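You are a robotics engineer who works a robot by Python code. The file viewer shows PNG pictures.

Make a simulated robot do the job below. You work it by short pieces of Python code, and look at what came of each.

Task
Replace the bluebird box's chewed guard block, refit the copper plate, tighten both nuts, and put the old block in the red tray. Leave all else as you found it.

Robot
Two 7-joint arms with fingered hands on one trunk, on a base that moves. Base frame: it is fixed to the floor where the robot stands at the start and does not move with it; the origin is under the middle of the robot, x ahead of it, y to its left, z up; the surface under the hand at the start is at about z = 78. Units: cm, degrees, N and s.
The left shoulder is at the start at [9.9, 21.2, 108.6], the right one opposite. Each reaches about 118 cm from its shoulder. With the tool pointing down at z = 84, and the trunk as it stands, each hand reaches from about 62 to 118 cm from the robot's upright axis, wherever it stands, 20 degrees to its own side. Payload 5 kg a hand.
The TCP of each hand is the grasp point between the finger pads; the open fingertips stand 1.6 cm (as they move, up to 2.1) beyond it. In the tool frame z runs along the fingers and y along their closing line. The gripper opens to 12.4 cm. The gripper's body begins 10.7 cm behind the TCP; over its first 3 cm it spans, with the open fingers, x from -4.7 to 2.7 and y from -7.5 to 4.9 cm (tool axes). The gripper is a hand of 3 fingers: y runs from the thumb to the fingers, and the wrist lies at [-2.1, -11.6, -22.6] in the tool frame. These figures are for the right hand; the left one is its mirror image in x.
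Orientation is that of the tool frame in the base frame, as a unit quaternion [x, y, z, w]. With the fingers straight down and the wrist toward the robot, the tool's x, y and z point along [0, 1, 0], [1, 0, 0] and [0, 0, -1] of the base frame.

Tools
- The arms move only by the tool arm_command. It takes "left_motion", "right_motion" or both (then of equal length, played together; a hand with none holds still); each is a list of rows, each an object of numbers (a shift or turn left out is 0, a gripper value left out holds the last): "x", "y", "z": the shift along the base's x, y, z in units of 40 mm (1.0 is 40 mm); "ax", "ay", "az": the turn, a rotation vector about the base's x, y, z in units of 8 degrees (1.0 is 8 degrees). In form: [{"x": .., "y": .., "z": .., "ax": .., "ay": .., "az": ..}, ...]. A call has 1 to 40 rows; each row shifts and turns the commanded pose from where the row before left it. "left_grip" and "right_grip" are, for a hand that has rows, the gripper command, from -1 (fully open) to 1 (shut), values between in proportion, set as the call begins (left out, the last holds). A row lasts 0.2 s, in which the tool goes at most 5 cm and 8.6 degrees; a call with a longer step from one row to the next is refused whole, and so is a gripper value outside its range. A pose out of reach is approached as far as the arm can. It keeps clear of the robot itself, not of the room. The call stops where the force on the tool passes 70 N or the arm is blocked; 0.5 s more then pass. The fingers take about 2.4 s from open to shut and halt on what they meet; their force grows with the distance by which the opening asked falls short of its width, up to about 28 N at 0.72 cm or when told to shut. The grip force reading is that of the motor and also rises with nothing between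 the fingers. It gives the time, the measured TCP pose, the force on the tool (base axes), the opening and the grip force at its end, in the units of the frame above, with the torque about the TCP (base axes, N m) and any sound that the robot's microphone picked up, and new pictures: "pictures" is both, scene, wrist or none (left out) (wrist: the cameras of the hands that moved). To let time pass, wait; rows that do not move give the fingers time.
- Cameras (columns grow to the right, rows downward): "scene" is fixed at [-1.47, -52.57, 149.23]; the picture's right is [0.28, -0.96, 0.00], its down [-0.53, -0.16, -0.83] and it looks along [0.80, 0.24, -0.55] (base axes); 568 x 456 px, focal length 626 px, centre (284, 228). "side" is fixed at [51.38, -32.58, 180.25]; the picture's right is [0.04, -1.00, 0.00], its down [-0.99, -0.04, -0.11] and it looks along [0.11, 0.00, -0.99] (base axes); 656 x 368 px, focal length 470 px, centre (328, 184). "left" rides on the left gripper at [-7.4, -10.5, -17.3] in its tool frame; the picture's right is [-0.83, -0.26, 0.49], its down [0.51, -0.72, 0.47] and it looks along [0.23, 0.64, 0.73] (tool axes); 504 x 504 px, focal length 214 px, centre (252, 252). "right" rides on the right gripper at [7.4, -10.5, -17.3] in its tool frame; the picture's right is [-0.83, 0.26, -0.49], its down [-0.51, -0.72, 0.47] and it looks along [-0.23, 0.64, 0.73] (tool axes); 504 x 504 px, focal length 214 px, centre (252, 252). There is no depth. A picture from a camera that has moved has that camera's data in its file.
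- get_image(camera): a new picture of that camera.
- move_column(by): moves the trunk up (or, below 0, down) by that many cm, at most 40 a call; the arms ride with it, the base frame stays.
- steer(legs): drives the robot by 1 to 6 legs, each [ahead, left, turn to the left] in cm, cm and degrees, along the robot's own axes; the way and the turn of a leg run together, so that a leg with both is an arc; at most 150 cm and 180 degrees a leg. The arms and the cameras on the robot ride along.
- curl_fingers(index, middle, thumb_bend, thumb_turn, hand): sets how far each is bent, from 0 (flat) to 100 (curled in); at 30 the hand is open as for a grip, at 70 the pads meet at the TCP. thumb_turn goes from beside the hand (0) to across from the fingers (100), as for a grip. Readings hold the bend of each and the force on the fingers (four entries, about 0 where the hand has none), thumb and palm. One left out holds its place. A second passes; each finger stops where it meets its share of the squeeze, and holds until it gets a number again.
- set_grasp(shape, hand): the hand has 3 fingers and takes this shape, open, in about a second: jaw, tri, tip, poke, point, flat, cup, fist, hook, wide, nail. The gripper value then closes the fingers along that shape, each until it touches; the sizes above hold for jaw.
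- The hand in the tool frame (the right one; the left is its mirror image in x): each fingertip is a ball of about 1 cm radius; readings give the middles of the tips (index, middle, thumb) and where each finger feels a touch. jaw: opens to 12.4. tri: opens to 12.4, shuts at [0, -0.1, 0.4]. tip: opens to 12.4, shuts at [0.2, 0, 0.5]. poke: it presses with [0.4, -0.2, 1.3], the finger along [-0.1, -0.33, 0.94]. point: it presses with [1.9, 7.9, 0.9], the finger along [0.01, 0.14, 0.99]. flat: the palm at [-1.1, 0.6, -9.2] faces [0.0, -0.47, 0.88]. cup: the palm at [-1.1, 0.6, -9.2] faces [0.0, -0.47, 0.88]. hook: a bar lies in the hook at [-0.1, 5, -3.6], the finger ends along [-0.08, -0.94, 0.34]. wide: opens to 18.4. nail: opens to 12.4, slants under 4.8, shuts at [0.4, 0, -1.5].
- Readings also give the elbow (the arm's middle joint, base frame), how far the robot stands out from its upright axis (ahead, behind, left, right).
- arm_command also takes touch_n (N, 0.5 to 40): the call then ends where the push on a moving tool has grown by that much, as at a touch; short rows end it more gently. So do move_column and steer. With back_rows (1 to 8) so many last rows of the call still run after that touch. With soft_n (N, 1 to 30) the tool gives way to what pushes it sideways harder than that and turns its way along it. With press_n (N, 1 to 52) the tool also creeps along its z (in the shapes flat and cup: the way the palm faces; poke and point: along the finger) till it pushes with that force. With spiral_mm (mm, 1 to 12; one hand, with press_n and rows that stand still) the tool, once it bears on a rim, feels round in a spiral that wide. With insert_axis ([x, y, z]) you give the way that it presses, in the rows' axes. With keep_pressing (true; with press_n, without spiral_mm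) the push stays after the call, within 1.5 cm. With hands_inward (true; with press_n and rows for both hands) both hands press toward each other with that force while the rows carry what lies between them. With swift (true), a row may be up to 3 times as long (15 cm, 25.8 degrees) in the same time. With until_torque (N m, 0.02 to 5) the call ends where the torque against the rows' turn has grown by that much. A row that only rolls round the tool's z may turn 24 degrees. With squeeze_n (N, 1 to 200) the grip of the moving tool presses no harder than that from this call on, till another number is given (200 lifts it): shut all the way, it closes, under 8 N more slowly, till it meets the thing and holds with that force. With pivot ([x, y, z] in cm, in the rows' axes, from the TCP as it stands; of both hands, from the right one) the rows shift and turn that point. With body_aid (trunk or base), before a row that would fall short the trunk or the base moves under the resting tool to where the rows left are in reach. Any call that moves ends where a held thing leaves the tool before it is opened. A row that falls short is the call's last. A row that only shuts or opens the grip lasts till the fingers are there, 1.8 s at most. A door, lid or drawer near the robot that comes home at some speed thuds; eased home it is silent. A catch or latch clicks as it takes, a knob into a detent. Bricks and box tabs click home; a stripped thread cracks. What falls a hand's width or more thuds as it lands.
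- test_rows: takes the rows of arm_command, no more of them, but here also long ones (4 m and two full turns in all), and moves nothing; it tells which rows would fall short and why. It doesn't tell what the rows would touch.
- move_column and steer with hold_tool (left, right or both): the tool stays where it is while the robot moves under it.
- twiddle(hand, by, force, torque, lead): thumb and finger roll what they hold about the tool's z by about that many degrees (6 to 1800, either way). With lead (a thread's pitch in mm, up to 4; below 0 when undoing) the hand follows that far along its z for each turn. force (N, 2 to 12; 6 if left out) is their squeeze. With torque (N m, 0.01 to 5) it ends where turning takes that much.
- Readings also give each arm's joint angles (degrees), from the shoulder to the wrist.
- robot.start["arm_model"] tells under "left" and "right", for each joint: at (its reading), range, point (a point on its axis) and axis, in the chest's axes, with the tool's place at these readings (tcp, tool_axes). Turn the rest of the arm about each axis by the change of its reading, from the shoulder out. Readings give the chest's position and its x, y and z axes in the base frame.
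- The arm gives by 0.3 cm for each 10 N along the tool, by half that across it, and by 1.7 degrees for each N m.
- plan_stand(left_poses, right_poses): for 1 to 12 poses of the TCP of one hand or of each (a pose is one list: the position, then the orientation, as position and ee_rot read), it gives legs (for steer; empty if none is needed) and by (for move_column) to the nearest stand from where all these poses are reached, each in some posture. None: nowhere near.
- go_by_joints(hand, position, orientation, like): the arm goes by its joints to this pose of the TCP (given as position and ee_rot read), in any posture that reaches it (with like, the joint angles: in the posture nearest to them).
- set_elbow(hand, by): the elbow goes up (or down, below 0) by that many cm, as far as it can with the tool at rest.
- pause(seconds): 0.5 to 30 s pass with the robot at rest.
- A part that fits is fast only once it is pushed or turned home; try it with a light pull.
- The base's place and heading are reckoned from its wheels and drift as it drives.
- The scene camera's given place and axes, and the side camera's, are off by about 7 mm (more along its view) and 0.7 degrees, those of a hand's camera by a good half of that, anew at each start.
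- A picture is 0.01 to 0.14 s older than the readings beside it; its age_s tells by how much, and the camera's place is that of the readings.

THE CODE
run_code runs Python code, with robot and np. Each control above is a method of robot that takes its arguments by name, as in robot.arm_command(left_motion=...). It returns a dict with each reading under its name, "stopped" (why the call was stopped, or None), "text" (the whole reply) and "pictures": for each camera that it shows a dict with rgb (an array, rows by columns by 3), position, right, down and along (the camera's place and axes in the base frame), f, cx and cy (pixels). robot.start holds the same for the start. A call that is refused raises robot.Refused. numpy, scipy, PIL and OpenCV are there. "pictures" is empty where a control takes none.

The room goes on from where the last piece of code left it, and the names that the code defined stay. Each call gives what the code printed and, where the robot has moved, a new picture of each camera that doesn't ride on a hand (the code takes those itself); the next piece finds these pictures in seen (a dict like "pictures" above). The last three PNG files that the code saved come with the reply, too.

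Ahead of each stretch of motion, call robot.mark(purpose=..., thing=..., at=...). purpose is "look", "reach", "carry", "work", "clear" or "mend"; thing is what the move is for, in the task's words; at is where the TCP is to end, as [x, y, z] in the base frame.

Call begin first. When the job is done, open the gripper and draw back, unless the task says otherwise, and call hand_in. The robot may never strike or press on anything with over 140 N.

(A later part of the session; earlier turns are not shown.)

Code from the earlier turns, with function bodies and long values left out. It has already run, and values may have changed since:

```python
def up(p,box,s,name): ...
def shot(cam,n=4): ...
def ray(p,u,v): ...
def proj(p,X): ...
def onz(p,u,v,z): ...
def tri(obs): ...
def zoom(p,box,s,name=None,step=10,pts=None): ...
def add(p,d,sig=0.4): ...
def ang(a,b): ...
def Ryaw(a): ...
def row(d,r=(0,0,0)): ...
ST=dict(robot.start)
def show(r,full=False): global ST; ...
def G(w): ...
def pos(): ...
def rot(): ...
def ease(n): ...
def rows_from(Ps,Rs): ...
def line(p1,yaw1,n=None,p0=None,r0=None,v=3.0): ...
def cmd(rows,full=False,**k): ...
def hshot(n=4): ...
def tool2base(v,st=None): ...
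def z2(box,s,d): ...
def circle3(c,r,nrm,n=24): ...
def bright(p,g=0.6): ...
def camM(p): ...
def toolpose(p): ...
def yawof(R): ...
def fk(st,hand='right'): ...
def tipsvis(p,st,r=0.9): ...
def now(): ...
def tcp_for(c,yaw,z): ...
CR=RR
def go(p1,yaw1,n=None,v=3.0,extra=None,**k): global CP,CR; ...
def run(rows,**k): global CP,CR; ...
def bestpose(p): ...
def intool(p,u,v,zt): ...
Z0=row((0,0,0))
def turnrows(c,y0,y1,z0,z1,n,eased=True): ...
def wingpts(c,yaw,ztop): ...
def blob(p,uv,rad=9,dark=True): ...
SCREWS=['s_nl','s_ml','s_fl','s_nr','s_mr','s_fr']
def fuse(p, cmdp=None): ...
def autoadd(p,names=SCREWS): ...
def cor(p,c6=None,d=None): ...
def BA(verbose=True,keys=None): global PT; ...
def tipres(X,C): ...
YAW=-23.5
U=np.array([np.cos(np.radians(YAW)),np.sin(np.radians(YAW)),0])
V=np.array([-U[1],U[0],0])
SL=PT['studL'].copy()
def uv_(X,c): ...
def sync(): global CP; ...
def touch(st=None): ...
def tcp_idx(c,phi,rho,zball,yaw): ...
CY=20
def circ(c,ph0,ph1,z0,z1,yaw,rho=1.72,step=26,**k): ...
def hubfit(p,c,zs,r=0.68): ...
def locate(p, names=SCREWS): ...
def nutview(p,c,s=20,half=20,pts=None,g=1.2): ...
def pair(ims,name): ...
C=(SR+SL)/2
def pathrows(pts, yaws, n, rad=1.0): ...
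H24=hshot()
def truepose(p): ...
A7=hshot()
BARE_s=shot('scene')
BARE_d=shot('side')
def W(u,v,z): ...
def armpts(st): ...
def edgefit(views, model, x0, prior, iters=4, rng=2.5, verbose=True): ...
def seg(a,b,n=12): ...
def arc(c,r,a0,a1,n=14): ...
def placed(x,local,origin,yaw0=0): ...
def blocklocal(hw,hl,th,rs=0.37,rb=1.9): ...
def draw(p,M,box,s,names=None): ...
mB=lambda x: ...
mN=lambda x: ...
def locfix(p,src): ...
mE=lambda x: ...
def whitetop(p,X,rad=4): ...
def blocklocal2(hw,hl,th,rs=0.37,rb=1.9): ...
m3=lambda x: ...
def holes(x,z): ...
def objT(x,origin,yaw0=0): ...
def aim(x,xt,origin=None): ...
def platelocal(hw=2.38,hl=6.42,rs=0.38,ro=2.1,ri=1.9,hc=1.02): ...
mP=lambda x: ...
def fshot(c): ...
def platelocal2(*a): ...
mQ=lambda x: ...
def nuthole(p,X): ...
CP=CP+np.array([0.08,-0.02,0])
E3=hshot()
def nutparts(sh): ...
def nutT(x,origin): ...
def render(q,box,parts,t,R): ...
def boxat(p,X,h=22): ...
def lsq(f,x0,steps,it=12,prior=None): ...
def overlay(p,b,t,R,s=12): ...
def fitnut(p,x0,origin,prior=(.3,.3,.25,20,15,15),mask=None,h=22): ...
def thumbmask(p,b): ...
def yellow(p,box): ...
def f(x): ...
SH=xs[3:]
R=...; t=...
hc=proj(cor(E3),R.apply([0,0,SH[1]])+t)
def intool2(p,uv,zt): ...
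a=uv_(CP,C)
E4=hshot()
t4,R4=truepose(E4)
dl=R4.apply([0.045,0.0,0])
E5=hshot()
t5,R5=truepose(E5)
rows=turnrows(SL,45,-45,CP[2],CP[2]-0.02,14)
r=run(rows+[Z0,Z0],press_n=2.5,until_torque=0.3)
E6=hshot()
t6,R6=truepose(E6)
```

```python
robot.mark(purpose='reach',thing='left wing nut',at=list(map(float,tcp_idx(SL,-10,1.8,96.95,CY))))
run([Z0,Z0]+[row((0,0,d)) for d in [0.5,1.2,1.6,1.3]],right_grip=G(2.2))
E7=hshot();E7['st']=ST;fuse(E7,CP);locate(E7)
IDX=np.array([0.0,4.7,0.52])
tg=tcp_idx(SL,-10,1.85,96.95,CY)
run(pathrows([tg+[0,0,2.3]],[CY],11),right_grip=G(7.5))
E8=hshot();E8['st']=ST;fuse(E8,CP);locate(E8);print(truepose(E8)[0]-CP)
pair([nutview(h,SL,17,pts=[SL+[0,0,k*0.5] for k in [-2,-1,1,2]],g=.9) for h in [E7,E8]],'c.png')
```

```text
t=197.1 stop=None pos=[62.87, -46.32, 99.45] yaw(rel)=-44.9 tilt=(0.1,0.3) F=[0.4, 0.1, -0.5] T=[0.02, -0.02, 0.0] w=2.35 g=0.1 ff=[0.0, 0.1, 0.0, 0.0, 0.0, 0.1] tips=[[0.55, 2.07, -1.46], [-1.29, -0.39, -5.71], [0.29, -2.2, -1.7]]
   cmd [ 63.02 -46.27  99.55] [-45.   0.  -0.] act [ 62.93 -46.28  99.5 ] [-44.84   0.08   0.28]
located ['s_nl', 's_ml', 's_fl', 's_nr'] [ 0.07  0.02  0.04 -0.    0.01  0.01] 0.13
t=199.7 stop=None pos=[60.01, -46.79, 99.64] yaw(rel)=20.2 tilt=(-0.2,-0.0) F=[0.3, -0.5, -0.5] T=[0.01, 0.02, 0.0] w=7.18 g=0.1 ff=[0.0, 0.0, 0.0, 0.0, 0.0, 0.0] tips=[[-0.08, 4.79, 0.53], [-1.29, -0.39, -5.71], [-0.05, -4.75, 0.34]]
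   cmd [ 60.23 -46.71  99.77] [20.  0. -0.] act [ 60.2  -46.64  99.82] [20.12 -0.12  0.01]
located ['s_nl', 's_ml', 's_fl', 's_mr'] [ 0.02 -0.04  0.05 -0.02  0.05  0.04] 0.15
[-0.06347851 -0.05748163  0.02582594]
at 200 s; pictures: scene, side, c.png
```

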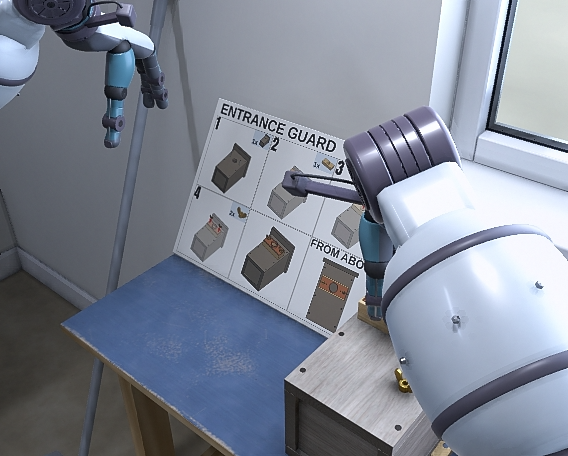

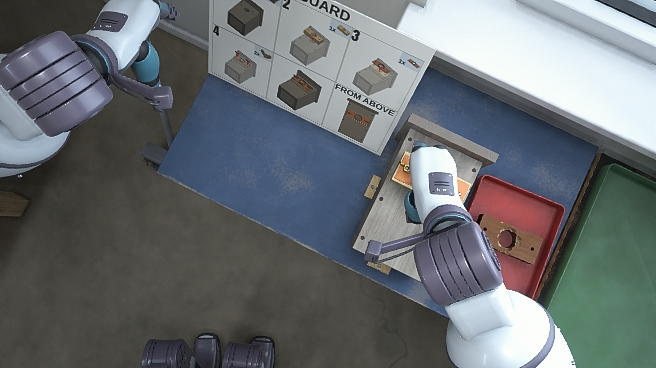

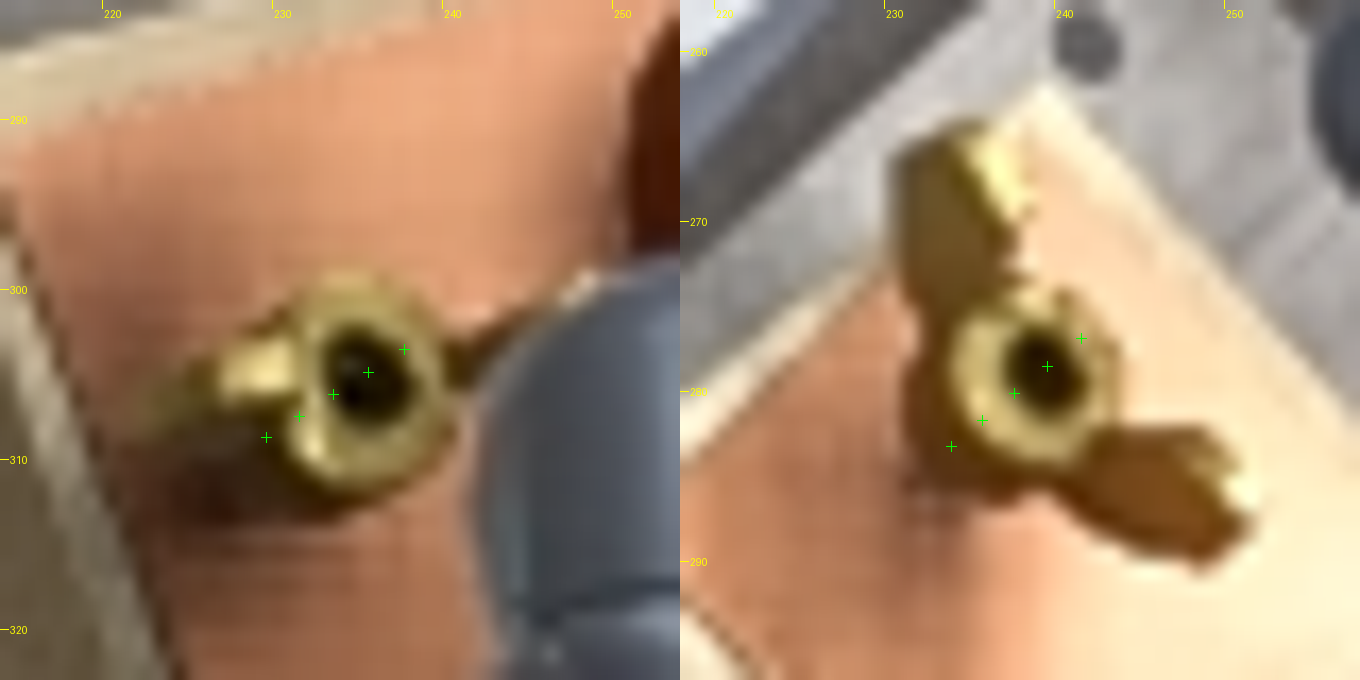

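```python
CP=CP+np.array([-0.04,-0.03,0.0])
IDX=np.array([-0.04,4.75,0.52])
go(tcp_idx(SL,-15,1.8,96.95,CY),CY,n=4)
robot.mark(purpose='work',thing='left wing nut',at=list(map(float,tcp_idx(SL,-67,1.72,96.6,CY))))
circ(SL,-15,-67-720,96.95,96.77,CY)
E9=hshot();E9['st']=ST;fuse(E9,CP);locate(E9)
pair([nutview(h,SL,17,pts=[SL+[0,0,k*0.5] for k in [-2,-1,1,2]],g=.9) for h in [E8,E9]],'c.png')
```

```text
t=200.8 stop=None pos=[59.9, -46.83, 97.39] yaw(rel)=19.9 tilt=(0.0,-0.2) F=[-0.1, 0.3, -0.1] T=[-0.01, -0.02, 0.02] w=7.18 g=0.1 ff=[0.0, 0.0, 0.0, 0.1, 0.0, 0.1] tips=[[-0.08, 4.79, 0.53], [-1.29, -0.39, -5.71], [-0.05, -4.75, 0.34]]
   cmd [ 60.05 -46.77  97.47] [20.  0. -0.] act [ 60.04 -46.81  97.3 ] [20.01  0.01  0.06]
t=207.5 stop=None pos=[58.51, -47.3, 97.02] yaw(rel)=20.0 tilt=(0.2,0.0) F=[2.7, 0.4, 0.1] T=[-0.01, -0.01, -0.01] w=7.51 g=0.0 ff=[2.0, 0.0, 0.0, 0.0, 0.1, 0.0] tips=[[-0.11, 4.87, 0.48], [-1.29, -0.39, -5.71], [-0.09, -4.89, 0.28]]
    right_touch: [[0.36, 4.07, 0.5], -, -]
   cmd [ 58.62 -47.37  97.29] [20.  0. -0.] act [ 58.64 -47.29  97.15] [19.96  0.22 -0.04]
located ['s_nl', 's_ml', 's_nr', 's_mr'] [ 0.07 -0.   -0.03  0.01  0.02  0.01] 0.15
at 208 s; pictures: scene, side, c.png
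```

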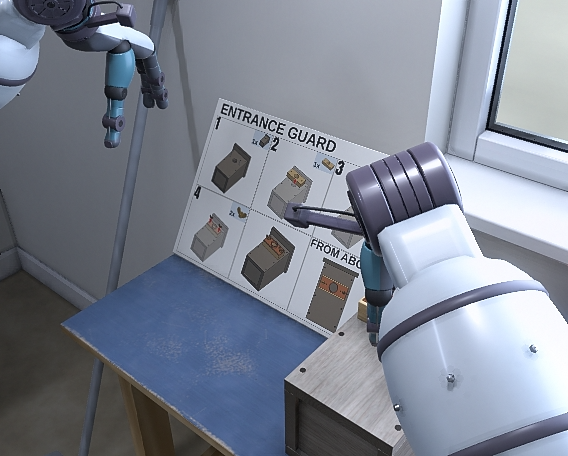

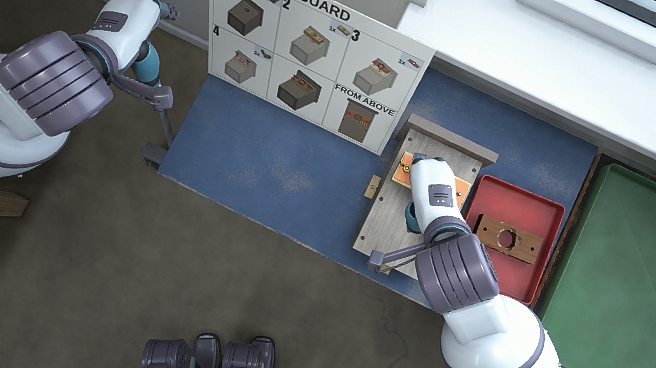

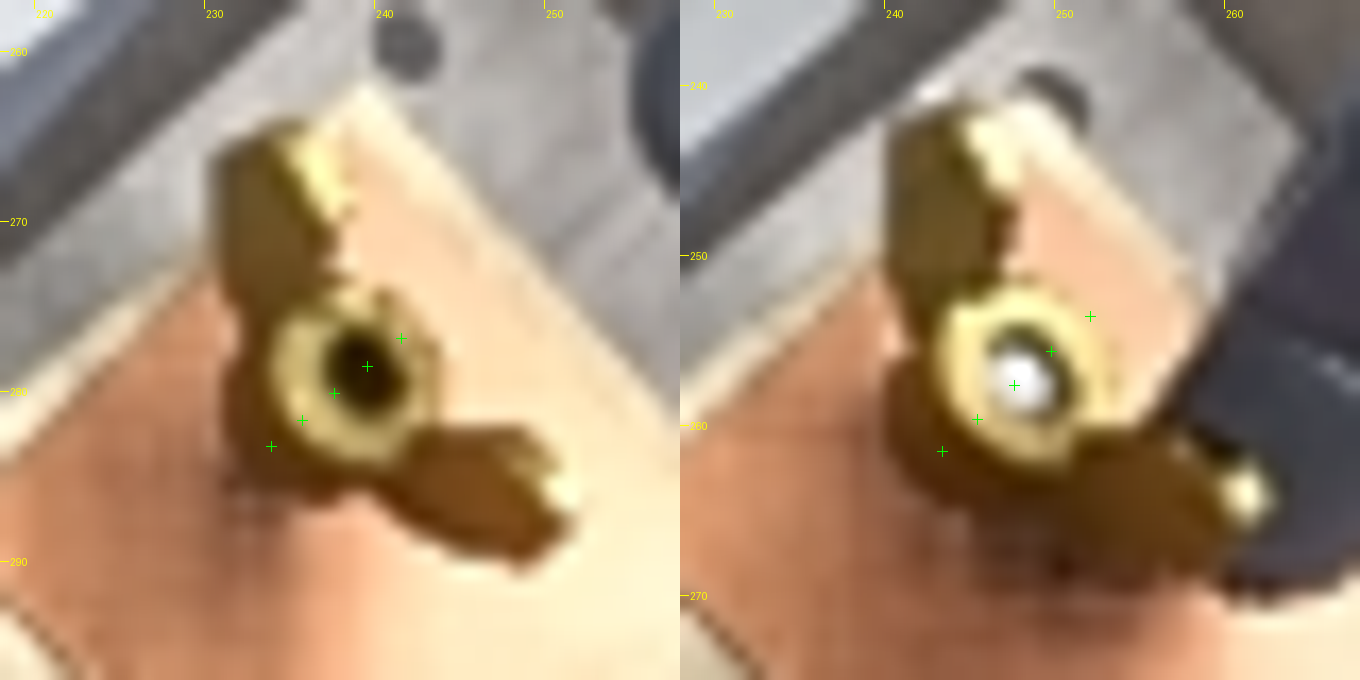

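```python
circ(SL,-787,-787-540,96.77,96.72,CY)
def circ_g(c,ph0,ph1,z,yaw,step,touch,rho=1.72):
    global CP
    n=int(np.ceil(abs(ph1-ph0)/step));phs=np.linspace(ph0,ph1,n+1)
    Ps=[tcp_idx(c,a,rho,z,yaw) for a in phs];Rs=[Ryaw(YAW+yaw)]*(n+1);Ps[0]=CP;Rs[0]=CR
    r=cmd(rows_from(Ps,Rs),touch_n=touch)
    if not r['stopped']: CP=Ps[-1];return ph1,r
    import re
    k=int(re.search(r'row (\d+)',r['stopped']).group(1));a=(now()[0]+pos())/2+np.array([.03,0,0])
    cand=np.linspace(phs[max(0,k-6)],phs[min(n,k+1)],200);dd=[np.linalg.norm((tcp_idx(c,q,rho,z,yaw)-a)[:2]) for q in cand]
    ph=cand[int(np.argmin(dd))];CP=tcp_idx(c,ph,rho,z,yaw);print('stopped at phi',round(ph),'row',k,'of',n,min(dd).round(2));return ph,r
PH,r=circ_g(SL,-1327,-1327-420,96.72,CY,12,4)
E10=hshot();E10['st']=ST;fuse(E10);locate(E10)
pair([nutview(h,SL,17,pts=[SL+[0,0,k*0.5] for k in [-2,-1,1,2]],g=.9) for h in [H24,E10]],'c.png')
```

```text
t=213.1 stop=None pos=[58.53, -44.06, 97.24] yaw(rel)=20.0 tilt=(0.2,-0.1) F=[-2.2, 0.2, -0.4] T=[0.0, 0.07, 0.03] w=7.48 g=0.1 ff=[2.1, 0.1, 0.0, 0.1, 0.1, 0.0] tips=[[-0.06, 4.72, 0.52], [-1.29, -0.39, -5.71], [0.04, -4.82, 0.26]]
    right_touch: [[-0.64, 5.44, 0.61], -, -]
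   cmd [ 58.65 -43.93  97.24] [20.  0. -0.] act [ 58.49 -43.94  97.24] [19.98  0.38 -0.09]
t=217.2 stop=stopped in row 18 (right hand): the force on the tool changed by as much as was asked; the commanded pose now lies on the row's line, as far along as the tool got pos=[58.42, -47.49, 97.08] yaw(rel)=19.9 tilt=(0.2,-0.1) F=[2.7, -1.5, -0.2] T=[0.0, -0.04, -0.05] w=7.17 g=0.1 ff=[3.0, 0.0, 0.0, 0.0, 0.1, 0.0] tips=[[-0.06, 4.72, 0.52], [-1.29, -0.39, -5.71], [0.04, -4.82, 0.26]]
    right_touch: [[0.44, 4.0, 0.53], -, -]
stopped at phi -1511 row 18 of 35 0.13
located ['s_nl', 's_ml', 's_nr', 's_mr'] [ 0.03  0.08  0.    0.01 -0.    0.01] 0.13
at 217 s; pictures: scene, side, c.png
```

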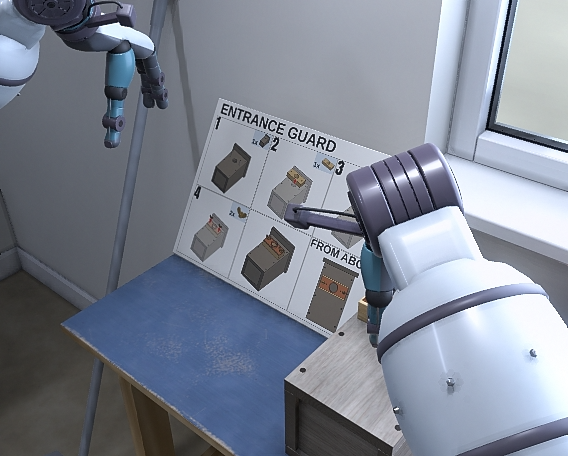

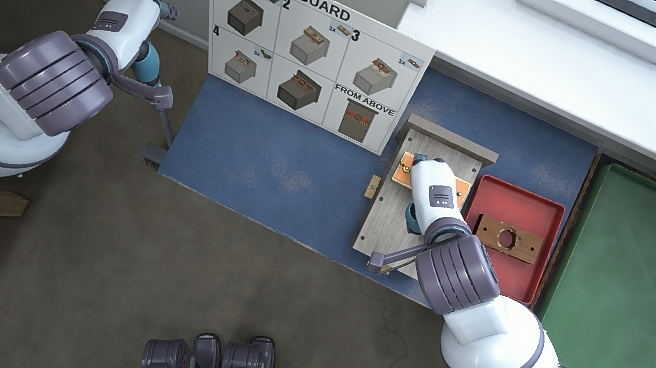

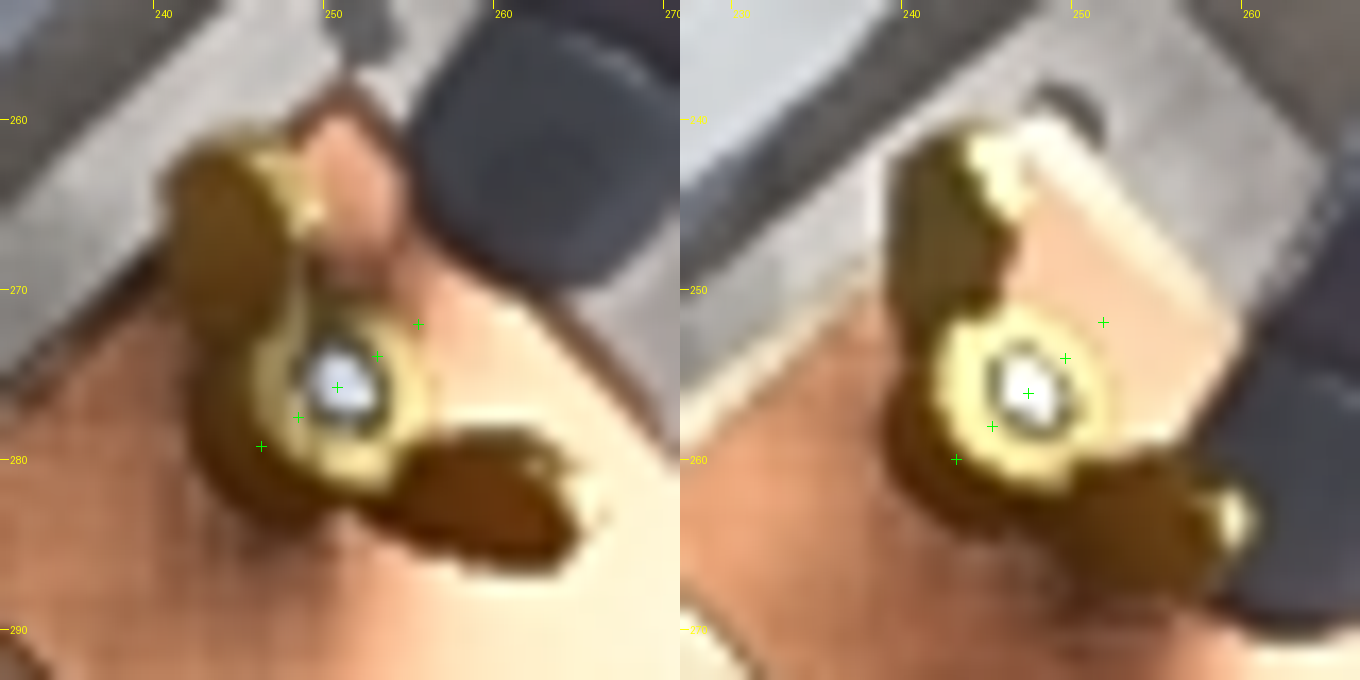

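```python
def wingphi(p,c):
    # nut yaw from the model outline against the picture (brightness edges of the wings)
    return None
LOG=[]
for i in range(6):
    PH-=15
    r=go(tcp_idx(SL,PH,1.72,96.72,CY),CY,n=2,extra=[Z0])
    ff=r['right_finger forces'][0];LOG.append((PH,ff))
    if ff>6: break
print(LOG)
E11=hshot();E11['st']=ST;fuse(E11);locate(E11)
pair([nutview(h,SL,17,pts=[SL+[0,0,k*0.5] for k in [-2,-1,1,2]],g=.9) for h in [E10,E11]],'c.png')
```

```text
t=218.2 stop=None pos=[57.86, -47.61, 97.15] yaw(rel)=19.8 tilt=(0.2,-0.2) F=[4.3, -1.2, 0.3] T=[0.0, -0.02, -0.08] w=7.47 g=0.0 ff=[3.8, 0.0, 0.0, 0.1, 0.0, 0.1] tips=[[0.02, 4.86, 0.54], [-1.29, -0.39, -5.71], [0.04, -4.82, 0.26]]
    right_touch: [[0.47, 4.17, 0.57], -, -]
   cmd [ 58.07 -47.27  97.24] [20.  0. -0.] act [ 58.06 -47.56  97.09] [19.79  0.13 -0.08]
t=219.2 stop=None pos=[57.58, -47.33, 97.27] yaw(rel)=19.7 tilt=(0.3,-0.2) F=[5.7, -2.9, -0.6] T=[0.0, -0.03, -0.12] w=7.38 g=0.1 ff=[5.2, 0.0, 0.0, 0.0, 0.0, 0.0] tips=[[0.02, 4.86, 0.54], [-1.29, -0.39, -5.71], [0.04, -4.82, 0.26]]
    right_touch: [[0.58, 4.24, 0.55], -, -]
   cmd [ 57.67 -47.07  97.24] [20.  0. -0.] act [ 57.66 -47.27  97.02] [19.74  0.26 -0.07]
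t=220.3 stop=None pos=[57.26, -47.21, 97.14] yaw(rel)=19.5 tilt=(0.1,-0.1) F=[5.4, -4.1, 0.7] T=[0.01, -0.08, -0.22] w=7.56 g=0.1 ff=[6.5, 0.0, 0.1, 0.0, 0.0, 0.1] tips=[[-0.14, 4.8, 0.55], [-1.29, -0.39, -5.71], [0.04, -4.82, 0.26]]
    right_touch: [[0.57, 4.51, 0.38], -, -]
   cmd [ 57.34 -46.77  97.24] [20.  0. -0.] act [ 57.31 -47.11  97.24] [19.57  0.08  0.01]
[(np.float64(-1525.678391959799), 3.8), (np.float64(-1540.678391959799), 5.2), (np.float64(-1555.678391959799), 6.5)]
located ['s_nl', 's_ml', 's_nr', 's_mr'] [ 0.13  0.04 -0.03  0.02  0.01  0.01] 0.11
at 220 s; pictures: scene, side, c.png
```

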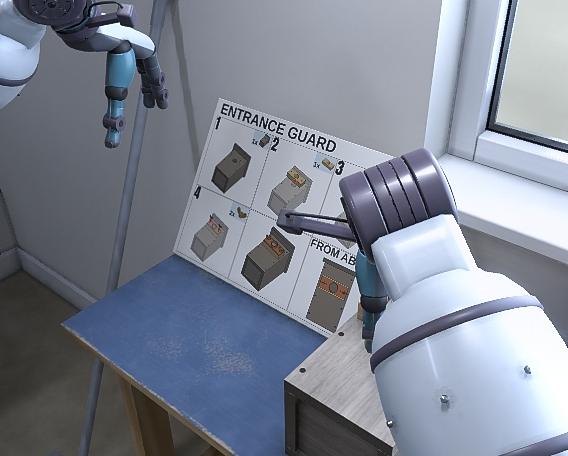

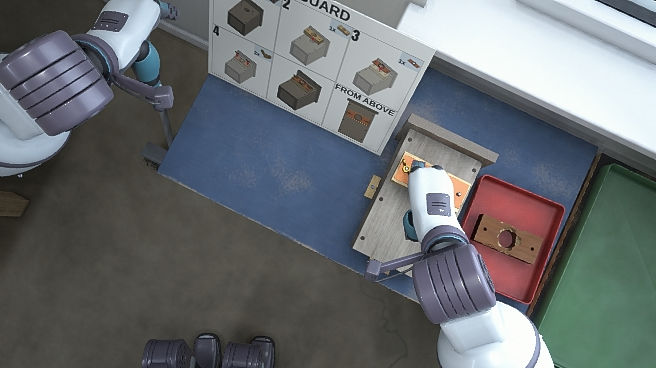

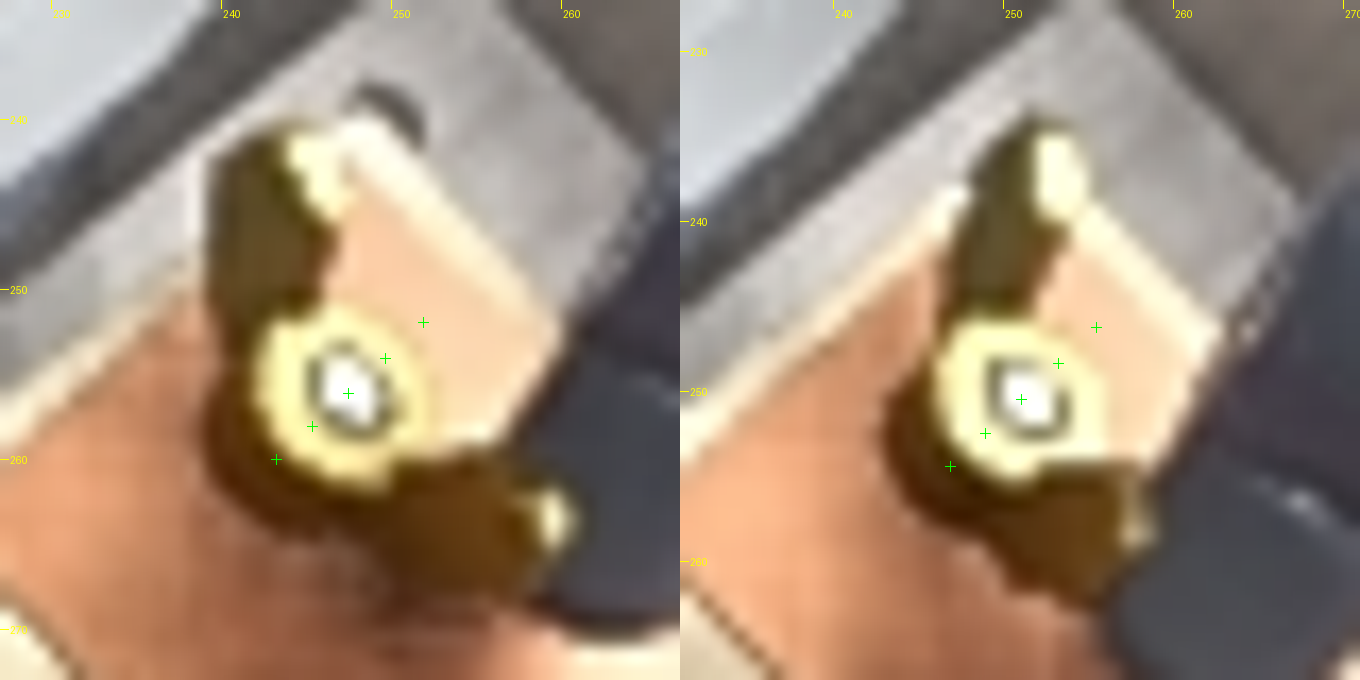

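```python
def state(p,c):
    t,R=truepose(p);st=p['st'];b=t+R.apply(st['right_fingertips'][0]);w=uv_(b,c)
    out=f"ball rho={np.hypot(w[0],w[1]):.2f} phi={np.degrees(np.arctan2(w[1],w[0])):.0f} z={w[2]}"
    T=touch(st)
    if len(T):
        k=t+R.apply(T[0]);F=-np.array(st['right_wrist_force']);r_=(k-c)/100;k2=uv_(k,c)
        out+=f" contact r={np.hypot(k2[0],k2[1]):.2f} phi={np.degrees(np.arctan2(k2[1],k2[0])):.0f} torque={r_[0]*F[1]-r_[1]*F[0]:.3f} ff={st['right_finger forces'][0]}"
    print(out,'true-CP',(t-CP).round(2))
for p in [E9,E10,E11]: state(p,SL)
def boxcheck():
    for c,ref in [('scene',BARE_s),('side',BARE_d)]:
        p=fshot(c);o=[]
        for k in SCREWS:
            uv=proj(cor(ref),PT[k]);a=blob(p,uv,rad=7);b=blob(ref,uv,rad=7)
            if a is not None and b is not None:o.append((k,(a-b).round(2).tolist()))
        print(c,o)
boxcheck()
def nutover(p,c,yaws,dz=0):
    b=boxat(p,c+[0,0,.1],20);return [overlay(p,b,*nutT(np.array([0,0,0,y,0,0]),np.array([c[0],c[1],95.2+dz])),11) for y in yaws]
pair(nutover(E10,SL,[-12])+nutover(E11,SL,[-35,-45]),'c.png')
```

```text
ball rho=1.77 phi=-62 z=96.62 contact r=1.39 phi=-93 torque=-0.031 ff=2.0 true-CP [ 1.33 -0.56 -0.12]
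ball rho=1.80 phi=-72 z=96.55 contact r=1.51 phi=-101 torque=-0.046 ff=3.0 true-CP [ 1.17 -0.64 -0.15]
ball rho=1.99 phi=-103 z=96.61 contact r=1.67 phi=-125 torque=-0.105 ff=6.5 true-CP [ 0.09 -0.34 -0.07]
scene [('s_nl', [0.28, 0.51]), ('s_ml', [-0.17, 0.1])]
side [('s_nl', [0.18, 0.34]), ('s_ml', [-0.14, 0.22]), ('s_fl', [-0.18, 0.34]), ('s_fr', [-0.0, 0.05])]
at 220 s; pictures: c.png
```

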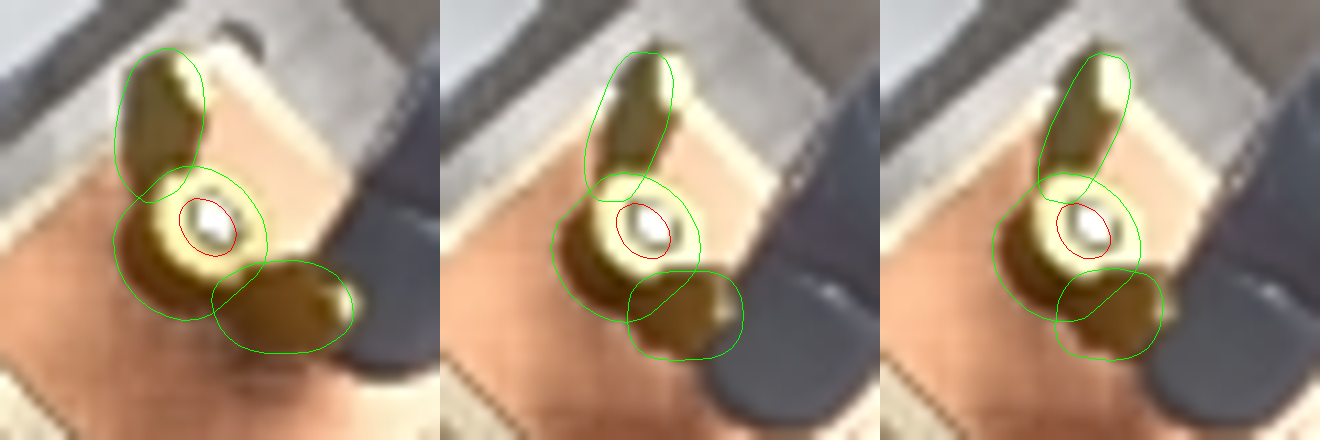

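```python
t,R=truepose(E11);CP=t-np.array([0.08,-0.06,0])+[0,0,0.05]
robot.mark(purpose='reach',thing='left wing nut',at=list(map(float,tcp_for(SL,100,96.95))))
back=np.cos(np.radians(-45))*U+np.sin(np.radians(-45))*V
run([row(back*0.35),row(back*0.15+[0,0,0.9]),row((0,0,1.5))])
show(robot.set_grasp(shape='tip',hand='right'))
PC=np.array([0.14,-0.11,0])
run(pathrows([tcp_for(SL,100,99.2)],[100],13),right_grip=G(2.3),squeeze_n=200)
F1=hshot();F1['st']=ST;fuse(F1,CP);locate(F1);t,R=truepose(F1);print(t-CP,yawof(R),'stud in tool',R.inv().apply(SL-t),ST['right_elbow'])
pair(nutover(F1,SL,[-40])+[zoom(bright(cor(F1),0.9),(200,250,300,350),6,pts=[SL]+tipsvis(F1,ST))],'c.png')
```

```text
t=221.5 stop=None pos=[57.25, -47.36, 99.44] yaw(rel)=19.9 tilt=(0.2,0.1) F=[-0.7, 0.3, -0.5] T=[0.0, 0.01, -0.01] w=7.33 g=0.0 ff=[0.0, 0.0, 0.0, 0.0, 0.0, 0.1] tips=[[0.02, 4.71, 0.49], [-1.29, -0.39, -5.71], [0.04, -4.82, 0.26]]
   cmd [ 57.53 -47.52  99.62] [20.  0. -0.] act [ 57.41 -47.41  99.5 ] [20.    0.24 -0.02]
t=222.4 stop=None pos=[57.25, -47.34, 99.44] yaw(rel)=19.9 tilt=(0.2,0.1) F=[0.2, -1.3, 0.2] T=[0.03, 0.01, -0.03] w=11.26 g=0.1 ff=[0.1, 0.0, 0.1, 0.1, 0.0, 0.1] tips=[[-0.02, 7.12, 0.33], [-1.29, -0.39, -5.71], [0.03, -7.27, 0.32]]
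t=225.5 stop=None pos=[63.27, -45.71, 99.04] yaw(rel)=100.2 tilt=(-0.2,0.1) F=[-0.5, 0.1, -0.5] T=[-0.02, 0.02, 0.02] w=2.41 g=0.0 ff=[0.0, 0.0, 0.0, 0.0, 0.0, 0.0] tips=[[0.17, 2.03, 0.53], [-1.29, -0.39, -5.71], [-0.01, -2.25, 0.3]]
   cmd [ 63.54 -45.9   99.2 ] [100.   0.  -0.] act [ 63.39 -45.58  99.03] [100.15  -0.14  -0.15]
located ['s_nl', 's_ml', 's_mr', 's_fr'] [ 0.05  0.04 -0.05 -0.02  0.04  0.04] 0.11
[-0.08122202  0.20432925 -0.15809707] [100.1   -0.19  -0.04] stud in tool [ 0.0240396  -0.29002656  2.96512174] [19.08, -66.08, 122.48]
at 225 s; pictures: scene, side, c.png
```

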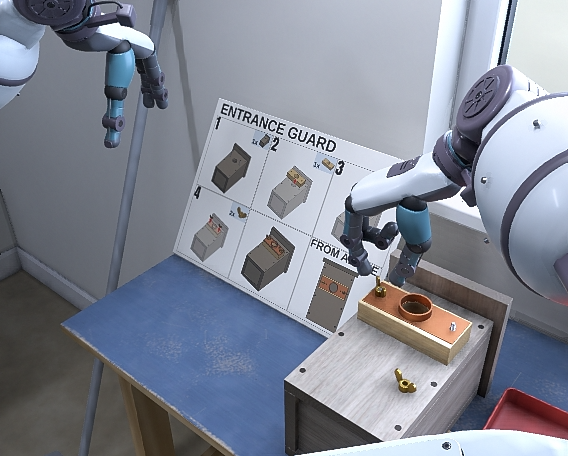

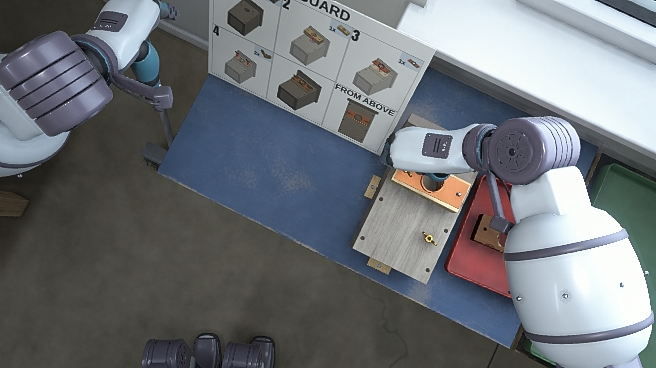

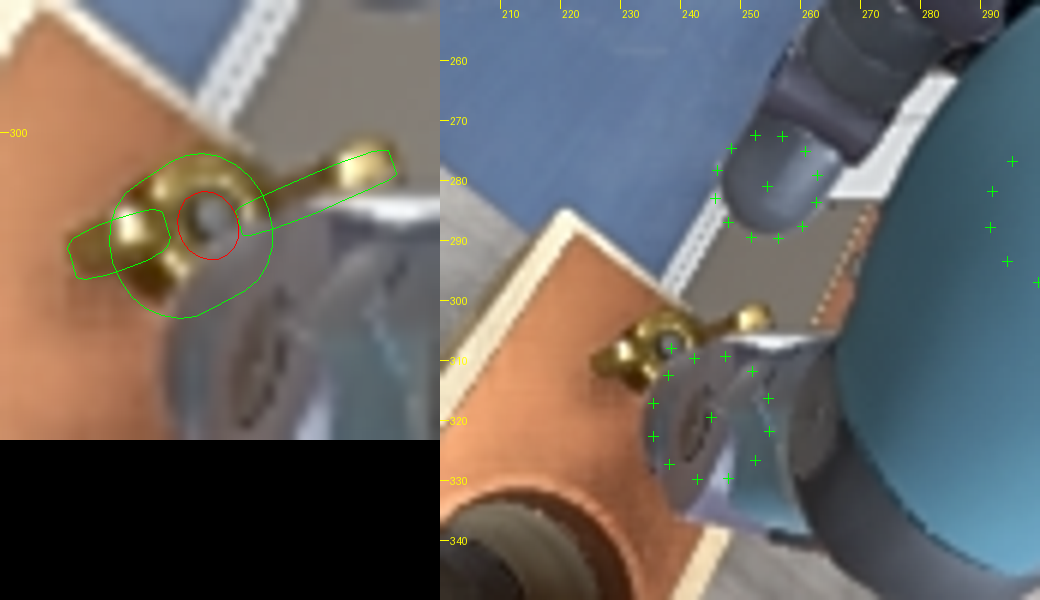

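```python
CP=CP+np.array([-0.08,0.17,-0.14])
go(tcp_for(SL,100,96.95),100,n=4)
robot.mark(purpose='work',thing='left wing nut',at=list(map(float,tcp_for(SL,0,96.95))))
run([Z0,Z0],right_grip=G(0.8))
def tstep(c,y0,y1,z,n,lim=0.35):
    r=run(turnrows(c,y0,y1,z,z,n,False)+[Z0],until_torque=lim)
    return r
HY=100
for y1,n in [(75,4),(50,4),(25,4)]:
    r=tstep(SL,HY,y1,96.95,n);HY=y1
    if r['stopped'] or r['right_torque'][2]>0.3: break
F2=hshot();F2['st']=ST;fuse(F2,CP);locate(F2);t,R=truepose(F2);print(t-CP,yawof(R),'stud in tool',R.inv().apply(SL-t))
pair(nutover(F2,SL,[HY+53-180,HY+68-180]),'c.png')
```

```text
t=226.7 stop=None pos=[63.34, -45.98, 96.93] yaw(rel)=100.2 tilt=(-0.1,-0.0) F=[0.6, 1.0, -0.2] T=[0.0, 0.0, 0.0] w=2.43 g=0.1 ff=[0.0, 0.1, 0.1, 0.0, 1.2, 0.0] tips=[[0.17, 2.03, 0.53], [-1.29, -0.39, -5.71], [0.05, -2.13, 0.3]]
    right_touch: [-, -, [0.35, -3.24, 0.78]]
   cmd [ 63.54 -45.9   96.95] [100.   0.  -0.] act [ 63.52 -45.8   96.99] [100.08  -0.1   -0.02]
t=228.4 stop=None pos=[63.28, -45.93, 97.04] yaw(rel)=100.2 tilt=(-0.2,0.1) F=[0.3, -0.4, 2.1] T=[0.03, -0.01, 0.04] w=1.03 g=4.4 ff=[2.8, 0.1, 0.1, 0.0, 2.4, 0.0] tips=[[0.2, 1.14, 0.4], [-1.32, -0.37, -6.23], [0.05, -1.5, 0.32]]
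    left_mean force: [0.11, 0.17, 0.04]
    right_mean force: [0.06, -0.09, 0.53]
    right_touch: [[0.11, 0.62, 1.01], -, [0.38, -0.71, 0.61]]
   cmd [ 63.54 -45.9   96.95] [100.   0.  -0.] act [ 63.41 -45.91  96.98] [99.97 -0.15 -0.08]
t=229.9 stop=None pos=[63.27, -45.97, 97.08] yaw(rel)=75.3 tilt=(0.4,0.0) F=[-0.9, -1.3, 1.7] T=[0.02, -0.01, 0.11] w=0.74 g=2.7 ff=[6.6, 0.0, 0.0, 0.0, 7.1, 0.0] tips=[[0.36, 1.09, 0.56], [-1.32, -0.32, -7.02], [-0.2, -1.48, 0.26]]
    right_touch: [[-0.14, 0.83, 0.52], -, [0.44, -0.98, 0.26]]
   cmd [ 63.56 -45.98  96.95] [75.  0. -0.] act [ 63.54 -45.9   97.08] [75.46  0.32 -0.03]
t=231.6 stop=None pos=[63.26, -46.0, 97.13] yaw(rel)=50.3 tilt=(0.2,-0.1) F=[-0.1, 2.4, 1.7] T=[0.01, 0.0, 0.19] w=0.74 g=1.3 ff=[7.9, 0.0, 0.0, 0.2, 5.5, 0.0] tips=[[0.4, 1.21, 0.53], [-1.25, -0.31, -6.11], [-0.43, -1.56, 0.28]]
    right_touch: [[-0.19, 1.02, 0.46], -, [0.33, -1.31, 0.22]]
   cmd [ 63.54 -46.05  96.95] [50.  0. -0.] act [ 63.26 -45.95  97.08] [50.12  0.23 -0.08]
t=232.8 stop=None pos=[63.29, -45.97, 97.12] yaw(rel)=25.3 tilt=(0.3,0.2) F=[1.9, 4.3, 1.8] T=[0.07, 0.01, 0.29] w=0.81 g=0.8 ff=[12.9, 0.1, 0.1, 0.0, 8.8, 0.0] tips=[[0.39, 1.29, 0.49], [-1.27, -0.46, -5.91], [-0.68, -1.58, 0.33]]
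    right_touch: [[-0.2, 1.06, 0.52], -, [0.09, -1.54, 0.09]]
   cmd [ 63.49 -46.11  96.95] [25.  0. -0.] act [ 63.32 -45.88  97.04] [25.3   0.38  0.25]
located ['s_nl', 's_ml', 's_mr', 's_fr'] [ 0.08  0.08  0.05  0.06 -0.02 -0.05] 0.16
[-0.02800821  0.21721847  0.1371102 ] [25.37  0.33  0.21] stud in tool [-0.08125331 -0.08252401  1.01059528]
at 233 s; pictures: scene, side, c.png
```

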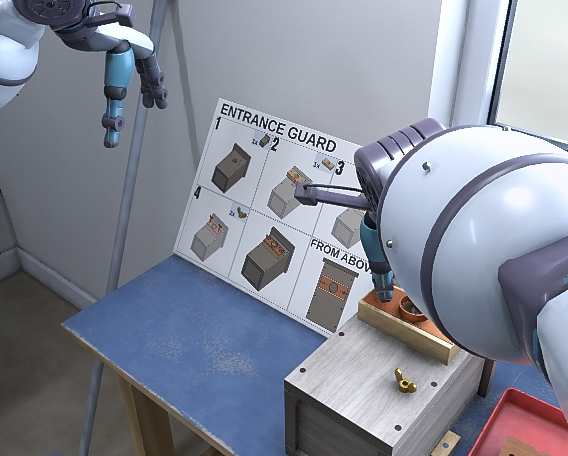

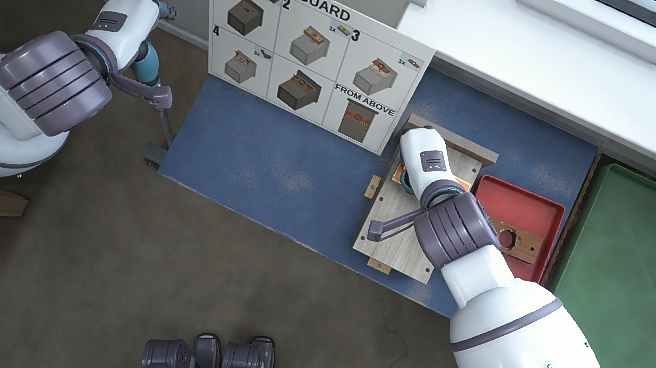

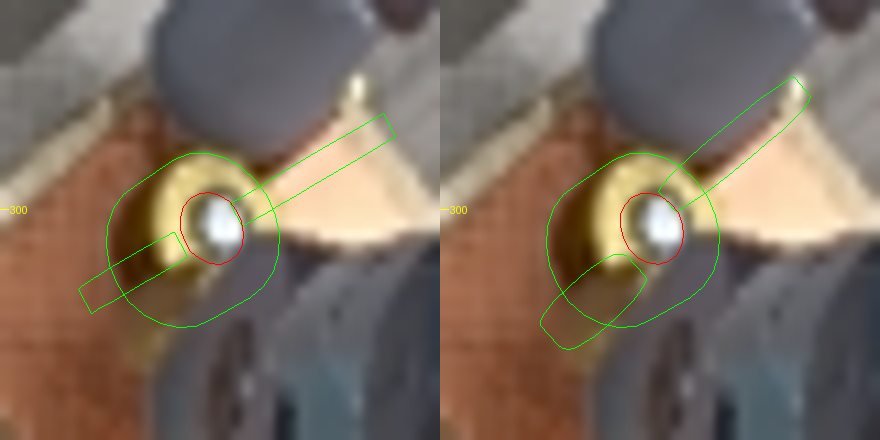

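```python
PC=np.array([-0.22,-0.1,0])
r=tstep(SL,25,7,96.95,4,lim=0.2);HY=7
def nutyaw():
    T=touch()
    if len(T)<2: return None
    d=T[0]-T[-1];a=np.degrees(np.arctan2(-d[0],d[1]))+np.degrees(0.26/np.hypot(d[0],d[1]))
    return yawof(rot())[0]+90-a-180
print('nut yaw',nutyaw())
F3=hshot();F3['st']=ST;fuse(F3,CP);locate(F3);t,R=truepose(F3);print(t-CP,yawof(R),'stud in tool',R.inv().apply(SL-t))
pair(nutover(F3,SL,[-80,-92]),'c.png')
```

```text
t=234.0 stop=None pos=[63.3, -45.77, 96.99] yaw(rel)=7.4 tilt=(0.3,0.2) F=[1.0, -2.5, 2.8] T=[0.05, -0.03, 0.29] w=0.79 g=0.1 ff=[9.5, 0.0, 0.0, 0.0, 11.8, 0.0] tips=[[0.36, 1.3, 0.45], [-1.27, -0.46, -5.91], [-0.96, -1.57, 0.32]]
    right_touch: [[-0.42, 1.11, 0.47], -, [-0.15, -1.63, 0.08]]
   cmd [ 63.54 -45.79  96.95] [ 7.  0. -0.] act [ 63.37 -45.75  97.08] [7.41 0.4  0.21]
nut yaw -93.63838616210532
located ['s_nl', 's_ml', 's_fl', 's_mr'] [ 0.11  0.    0.04  0.03 -0.01 -0.07] 0.19
[-0.00986894  0.03066294  0.10400227] [7.48 0.36 0.18] stud in tool [-0.24721378 -0.07717782  0.97754088]
at 234 s; pictures: scene, side, c.png
```

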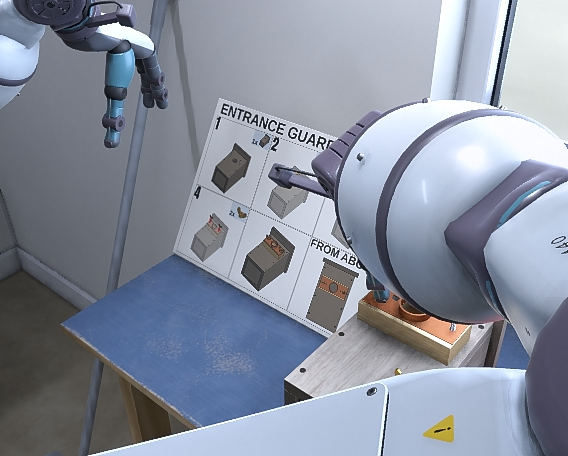

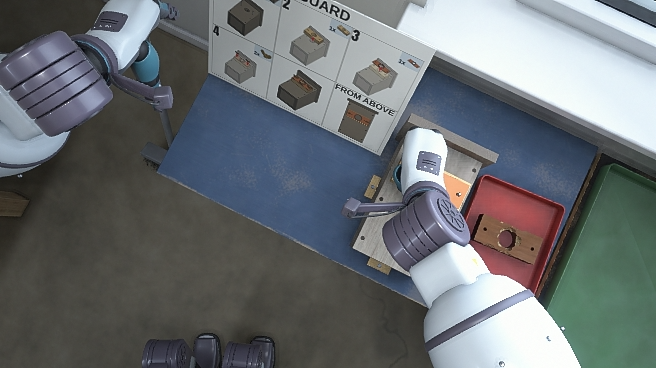

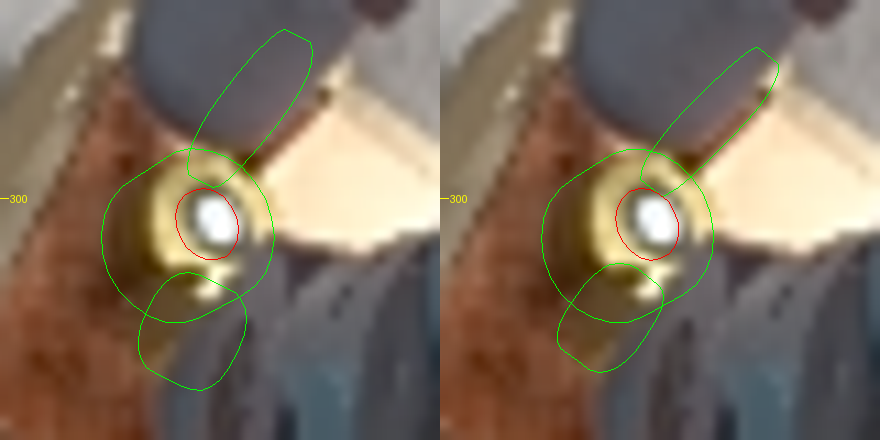

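```python
print(ST['text'][-900:])
PC=np.array([-0.27,-0.1,0])
r=run(turnrows(SL,7,-7,96.95,96.95,4,False)+[Z0,Z0,Z0],until_torque=0.15);HY=-7
print('nut yaw',nutyaw());print(ST['text'][-900:])
F4=hshot();F4['st']=ST;fuse(F4,CP);locate(F4);t,R=truepose(F4);print(t-CP,yawof(R),'stud in tool',R.inv().apply(SL-t))
def nutover(p,c,yaws,dz=0.12):
    b=boxat(p,c+[0,0,.1],20);return [overlay(p,b,*nutT(np.array([0,0,0,y,0,0]),np.array([c[0],c[1],95.2+dz])),11) for y in yaws]
pair(nutover(F2,SL,[-78])+nutover(F3,SL,[-88])+nutover(F4,SL,[-98]),'c.png');boxcheck()
```

```text
0.0]
left_elbow: [56.63, 30.48, 104.73]
right_position: [63.3, -45.77, 96.99]
right_ee_rot: [0.799, 0.601, -0.001, -0.003]
right_wrist_force: [1.0, -2.5, 2.8]
right_torque: [0.05, -0.03, 0.29]
right_width: 0.79
right_grasp_force: 0.1
right_shape: tip
right_bend: [67.0, 94.0, 67.0, 100.0]
right_finger forces: [9.5, 0.0, 0.0, 0.0, 11.8, 0.0]
right_fingertips: [[0.36, 1.3, 0.45], [-1.27, -0.46, -5.91], [-0.96, -1.57, 0.32]]
right_touch: [[-0.42, 1.11, 0.47], -, [-0.15, -1.63, 0.08]]
right_joint angles: [36.4, 120.2, -3.5, 124.5, 80.1, -48.9, 63.2]
right_elbow: [13.17, -62.6, 132.56]
right joints allow a turn about the tool's z of: [140.0, -220.0]
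trunk travel left (down, up): [-27.6, 28.8]
robot x, y, heading: [-0.23, -0.21, -0.2]
stands out: [86.2, 29.7, 38.9, 72.2]
chest position: [8.3, 0.01, 109.9]
chest axes: [[0.8076, -0.0003, -0.5898], [0.0002, 1.0, -0.0002], [0.5898, 0.0001, 0.8076]]
t=236.6 stop=None pos=[63.38, -45.83, 97.13] yaw(rel)=-6.2 tilt=(0.2,0.0) F=[1.0, -0.6, 1.5] T=[0.07, -0.02, 0.43] w=0.77 g=0.5 ff=[14.6, 0.0, 0.0, 0.1, 15.4, 0.0] tips=[[0.36, 1.3, 0.45], [-1.27, -0.46, -5.91], [-1.06, -1.52, 0.22]]
    left_mean force: [-0.17, -0.08, -0.04]
    right_mean force: [0.17, -1.31, 0.42]
    right_touch: [[-0.12, 1.25, 0.55], -, [-0.33, -1.62, 0.01]]
   cmd [ 63.6  -45.8   96.95] [-7.  0. -0.] act [ 63.6  -45.73  97.04] [-6.19  0.17  0.05]
nut yaw -97.23180283420025
]
right_position: [63.38, -45.83, 97.13]
right_ee_rot: [0.865, 0.502, -0.001, -0.001]
right_wrist_force: [1.0, -0.6, 1.5]
right_mean force: [0.17, -1.31, 0.42]
right_torque: [0.07, -0.02, 0.43]
right_width: 0.77
right_grasp_force: 0.5
right_shape: tip
right_bend: [67.0, 94.0, 67.0, 100.0]
right_finger forces: [14.6, 0.0, 0.0, 0.1, 15.4, 0.0]
right_fingertips: [[0.36, 1.3, 0.45], [-1.27, -0.46, -5.91], [-1.06, -1.52, 0.22]]
right_touch: [[-0.12, 1.25, 0.55], -, [-0.33, -1.62, 0.01]]
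right_joint angles: [31.9, 124.2, -0.1, 125.6, 76.6, -54.8, 81.2]
right_elbow: [15.3, -60.8, 135.39]
right joints allow a turn about the tool's z of: [120.0, -230.0]
trunk travel left (down, up): [-27.6, 28.8]
robot x, y, heading: [-0.23, -0.21, -0.2]
stands out: [86.2, 29.7, 38.9, 70.4]
chest position: [8.27, -0.02, 109.93]
chest axes: [[0.8078, 0.0001, -0.5894], [0.0, 1.0, 0.0001], [0.5894, -0.0001, 0.8078]]
located ['s_ml', 's_fl', 's_mr'] [ 0.06  0.03  0.04  0.01  0.   -0.02] 0.15
[-0.00825711  0.03729253  0.13258193] [-6.19  0.17  0.04] stud in tool [-0.2959463  -0.07528346  1.00638852]
scene [('s_fl', [1.03, -0.85])]
side [('s_mr', [1.07, 0.42]), ('s_fr', [0.11, 0.25])]
at 237 s; pictures: scene, side, c.png
```

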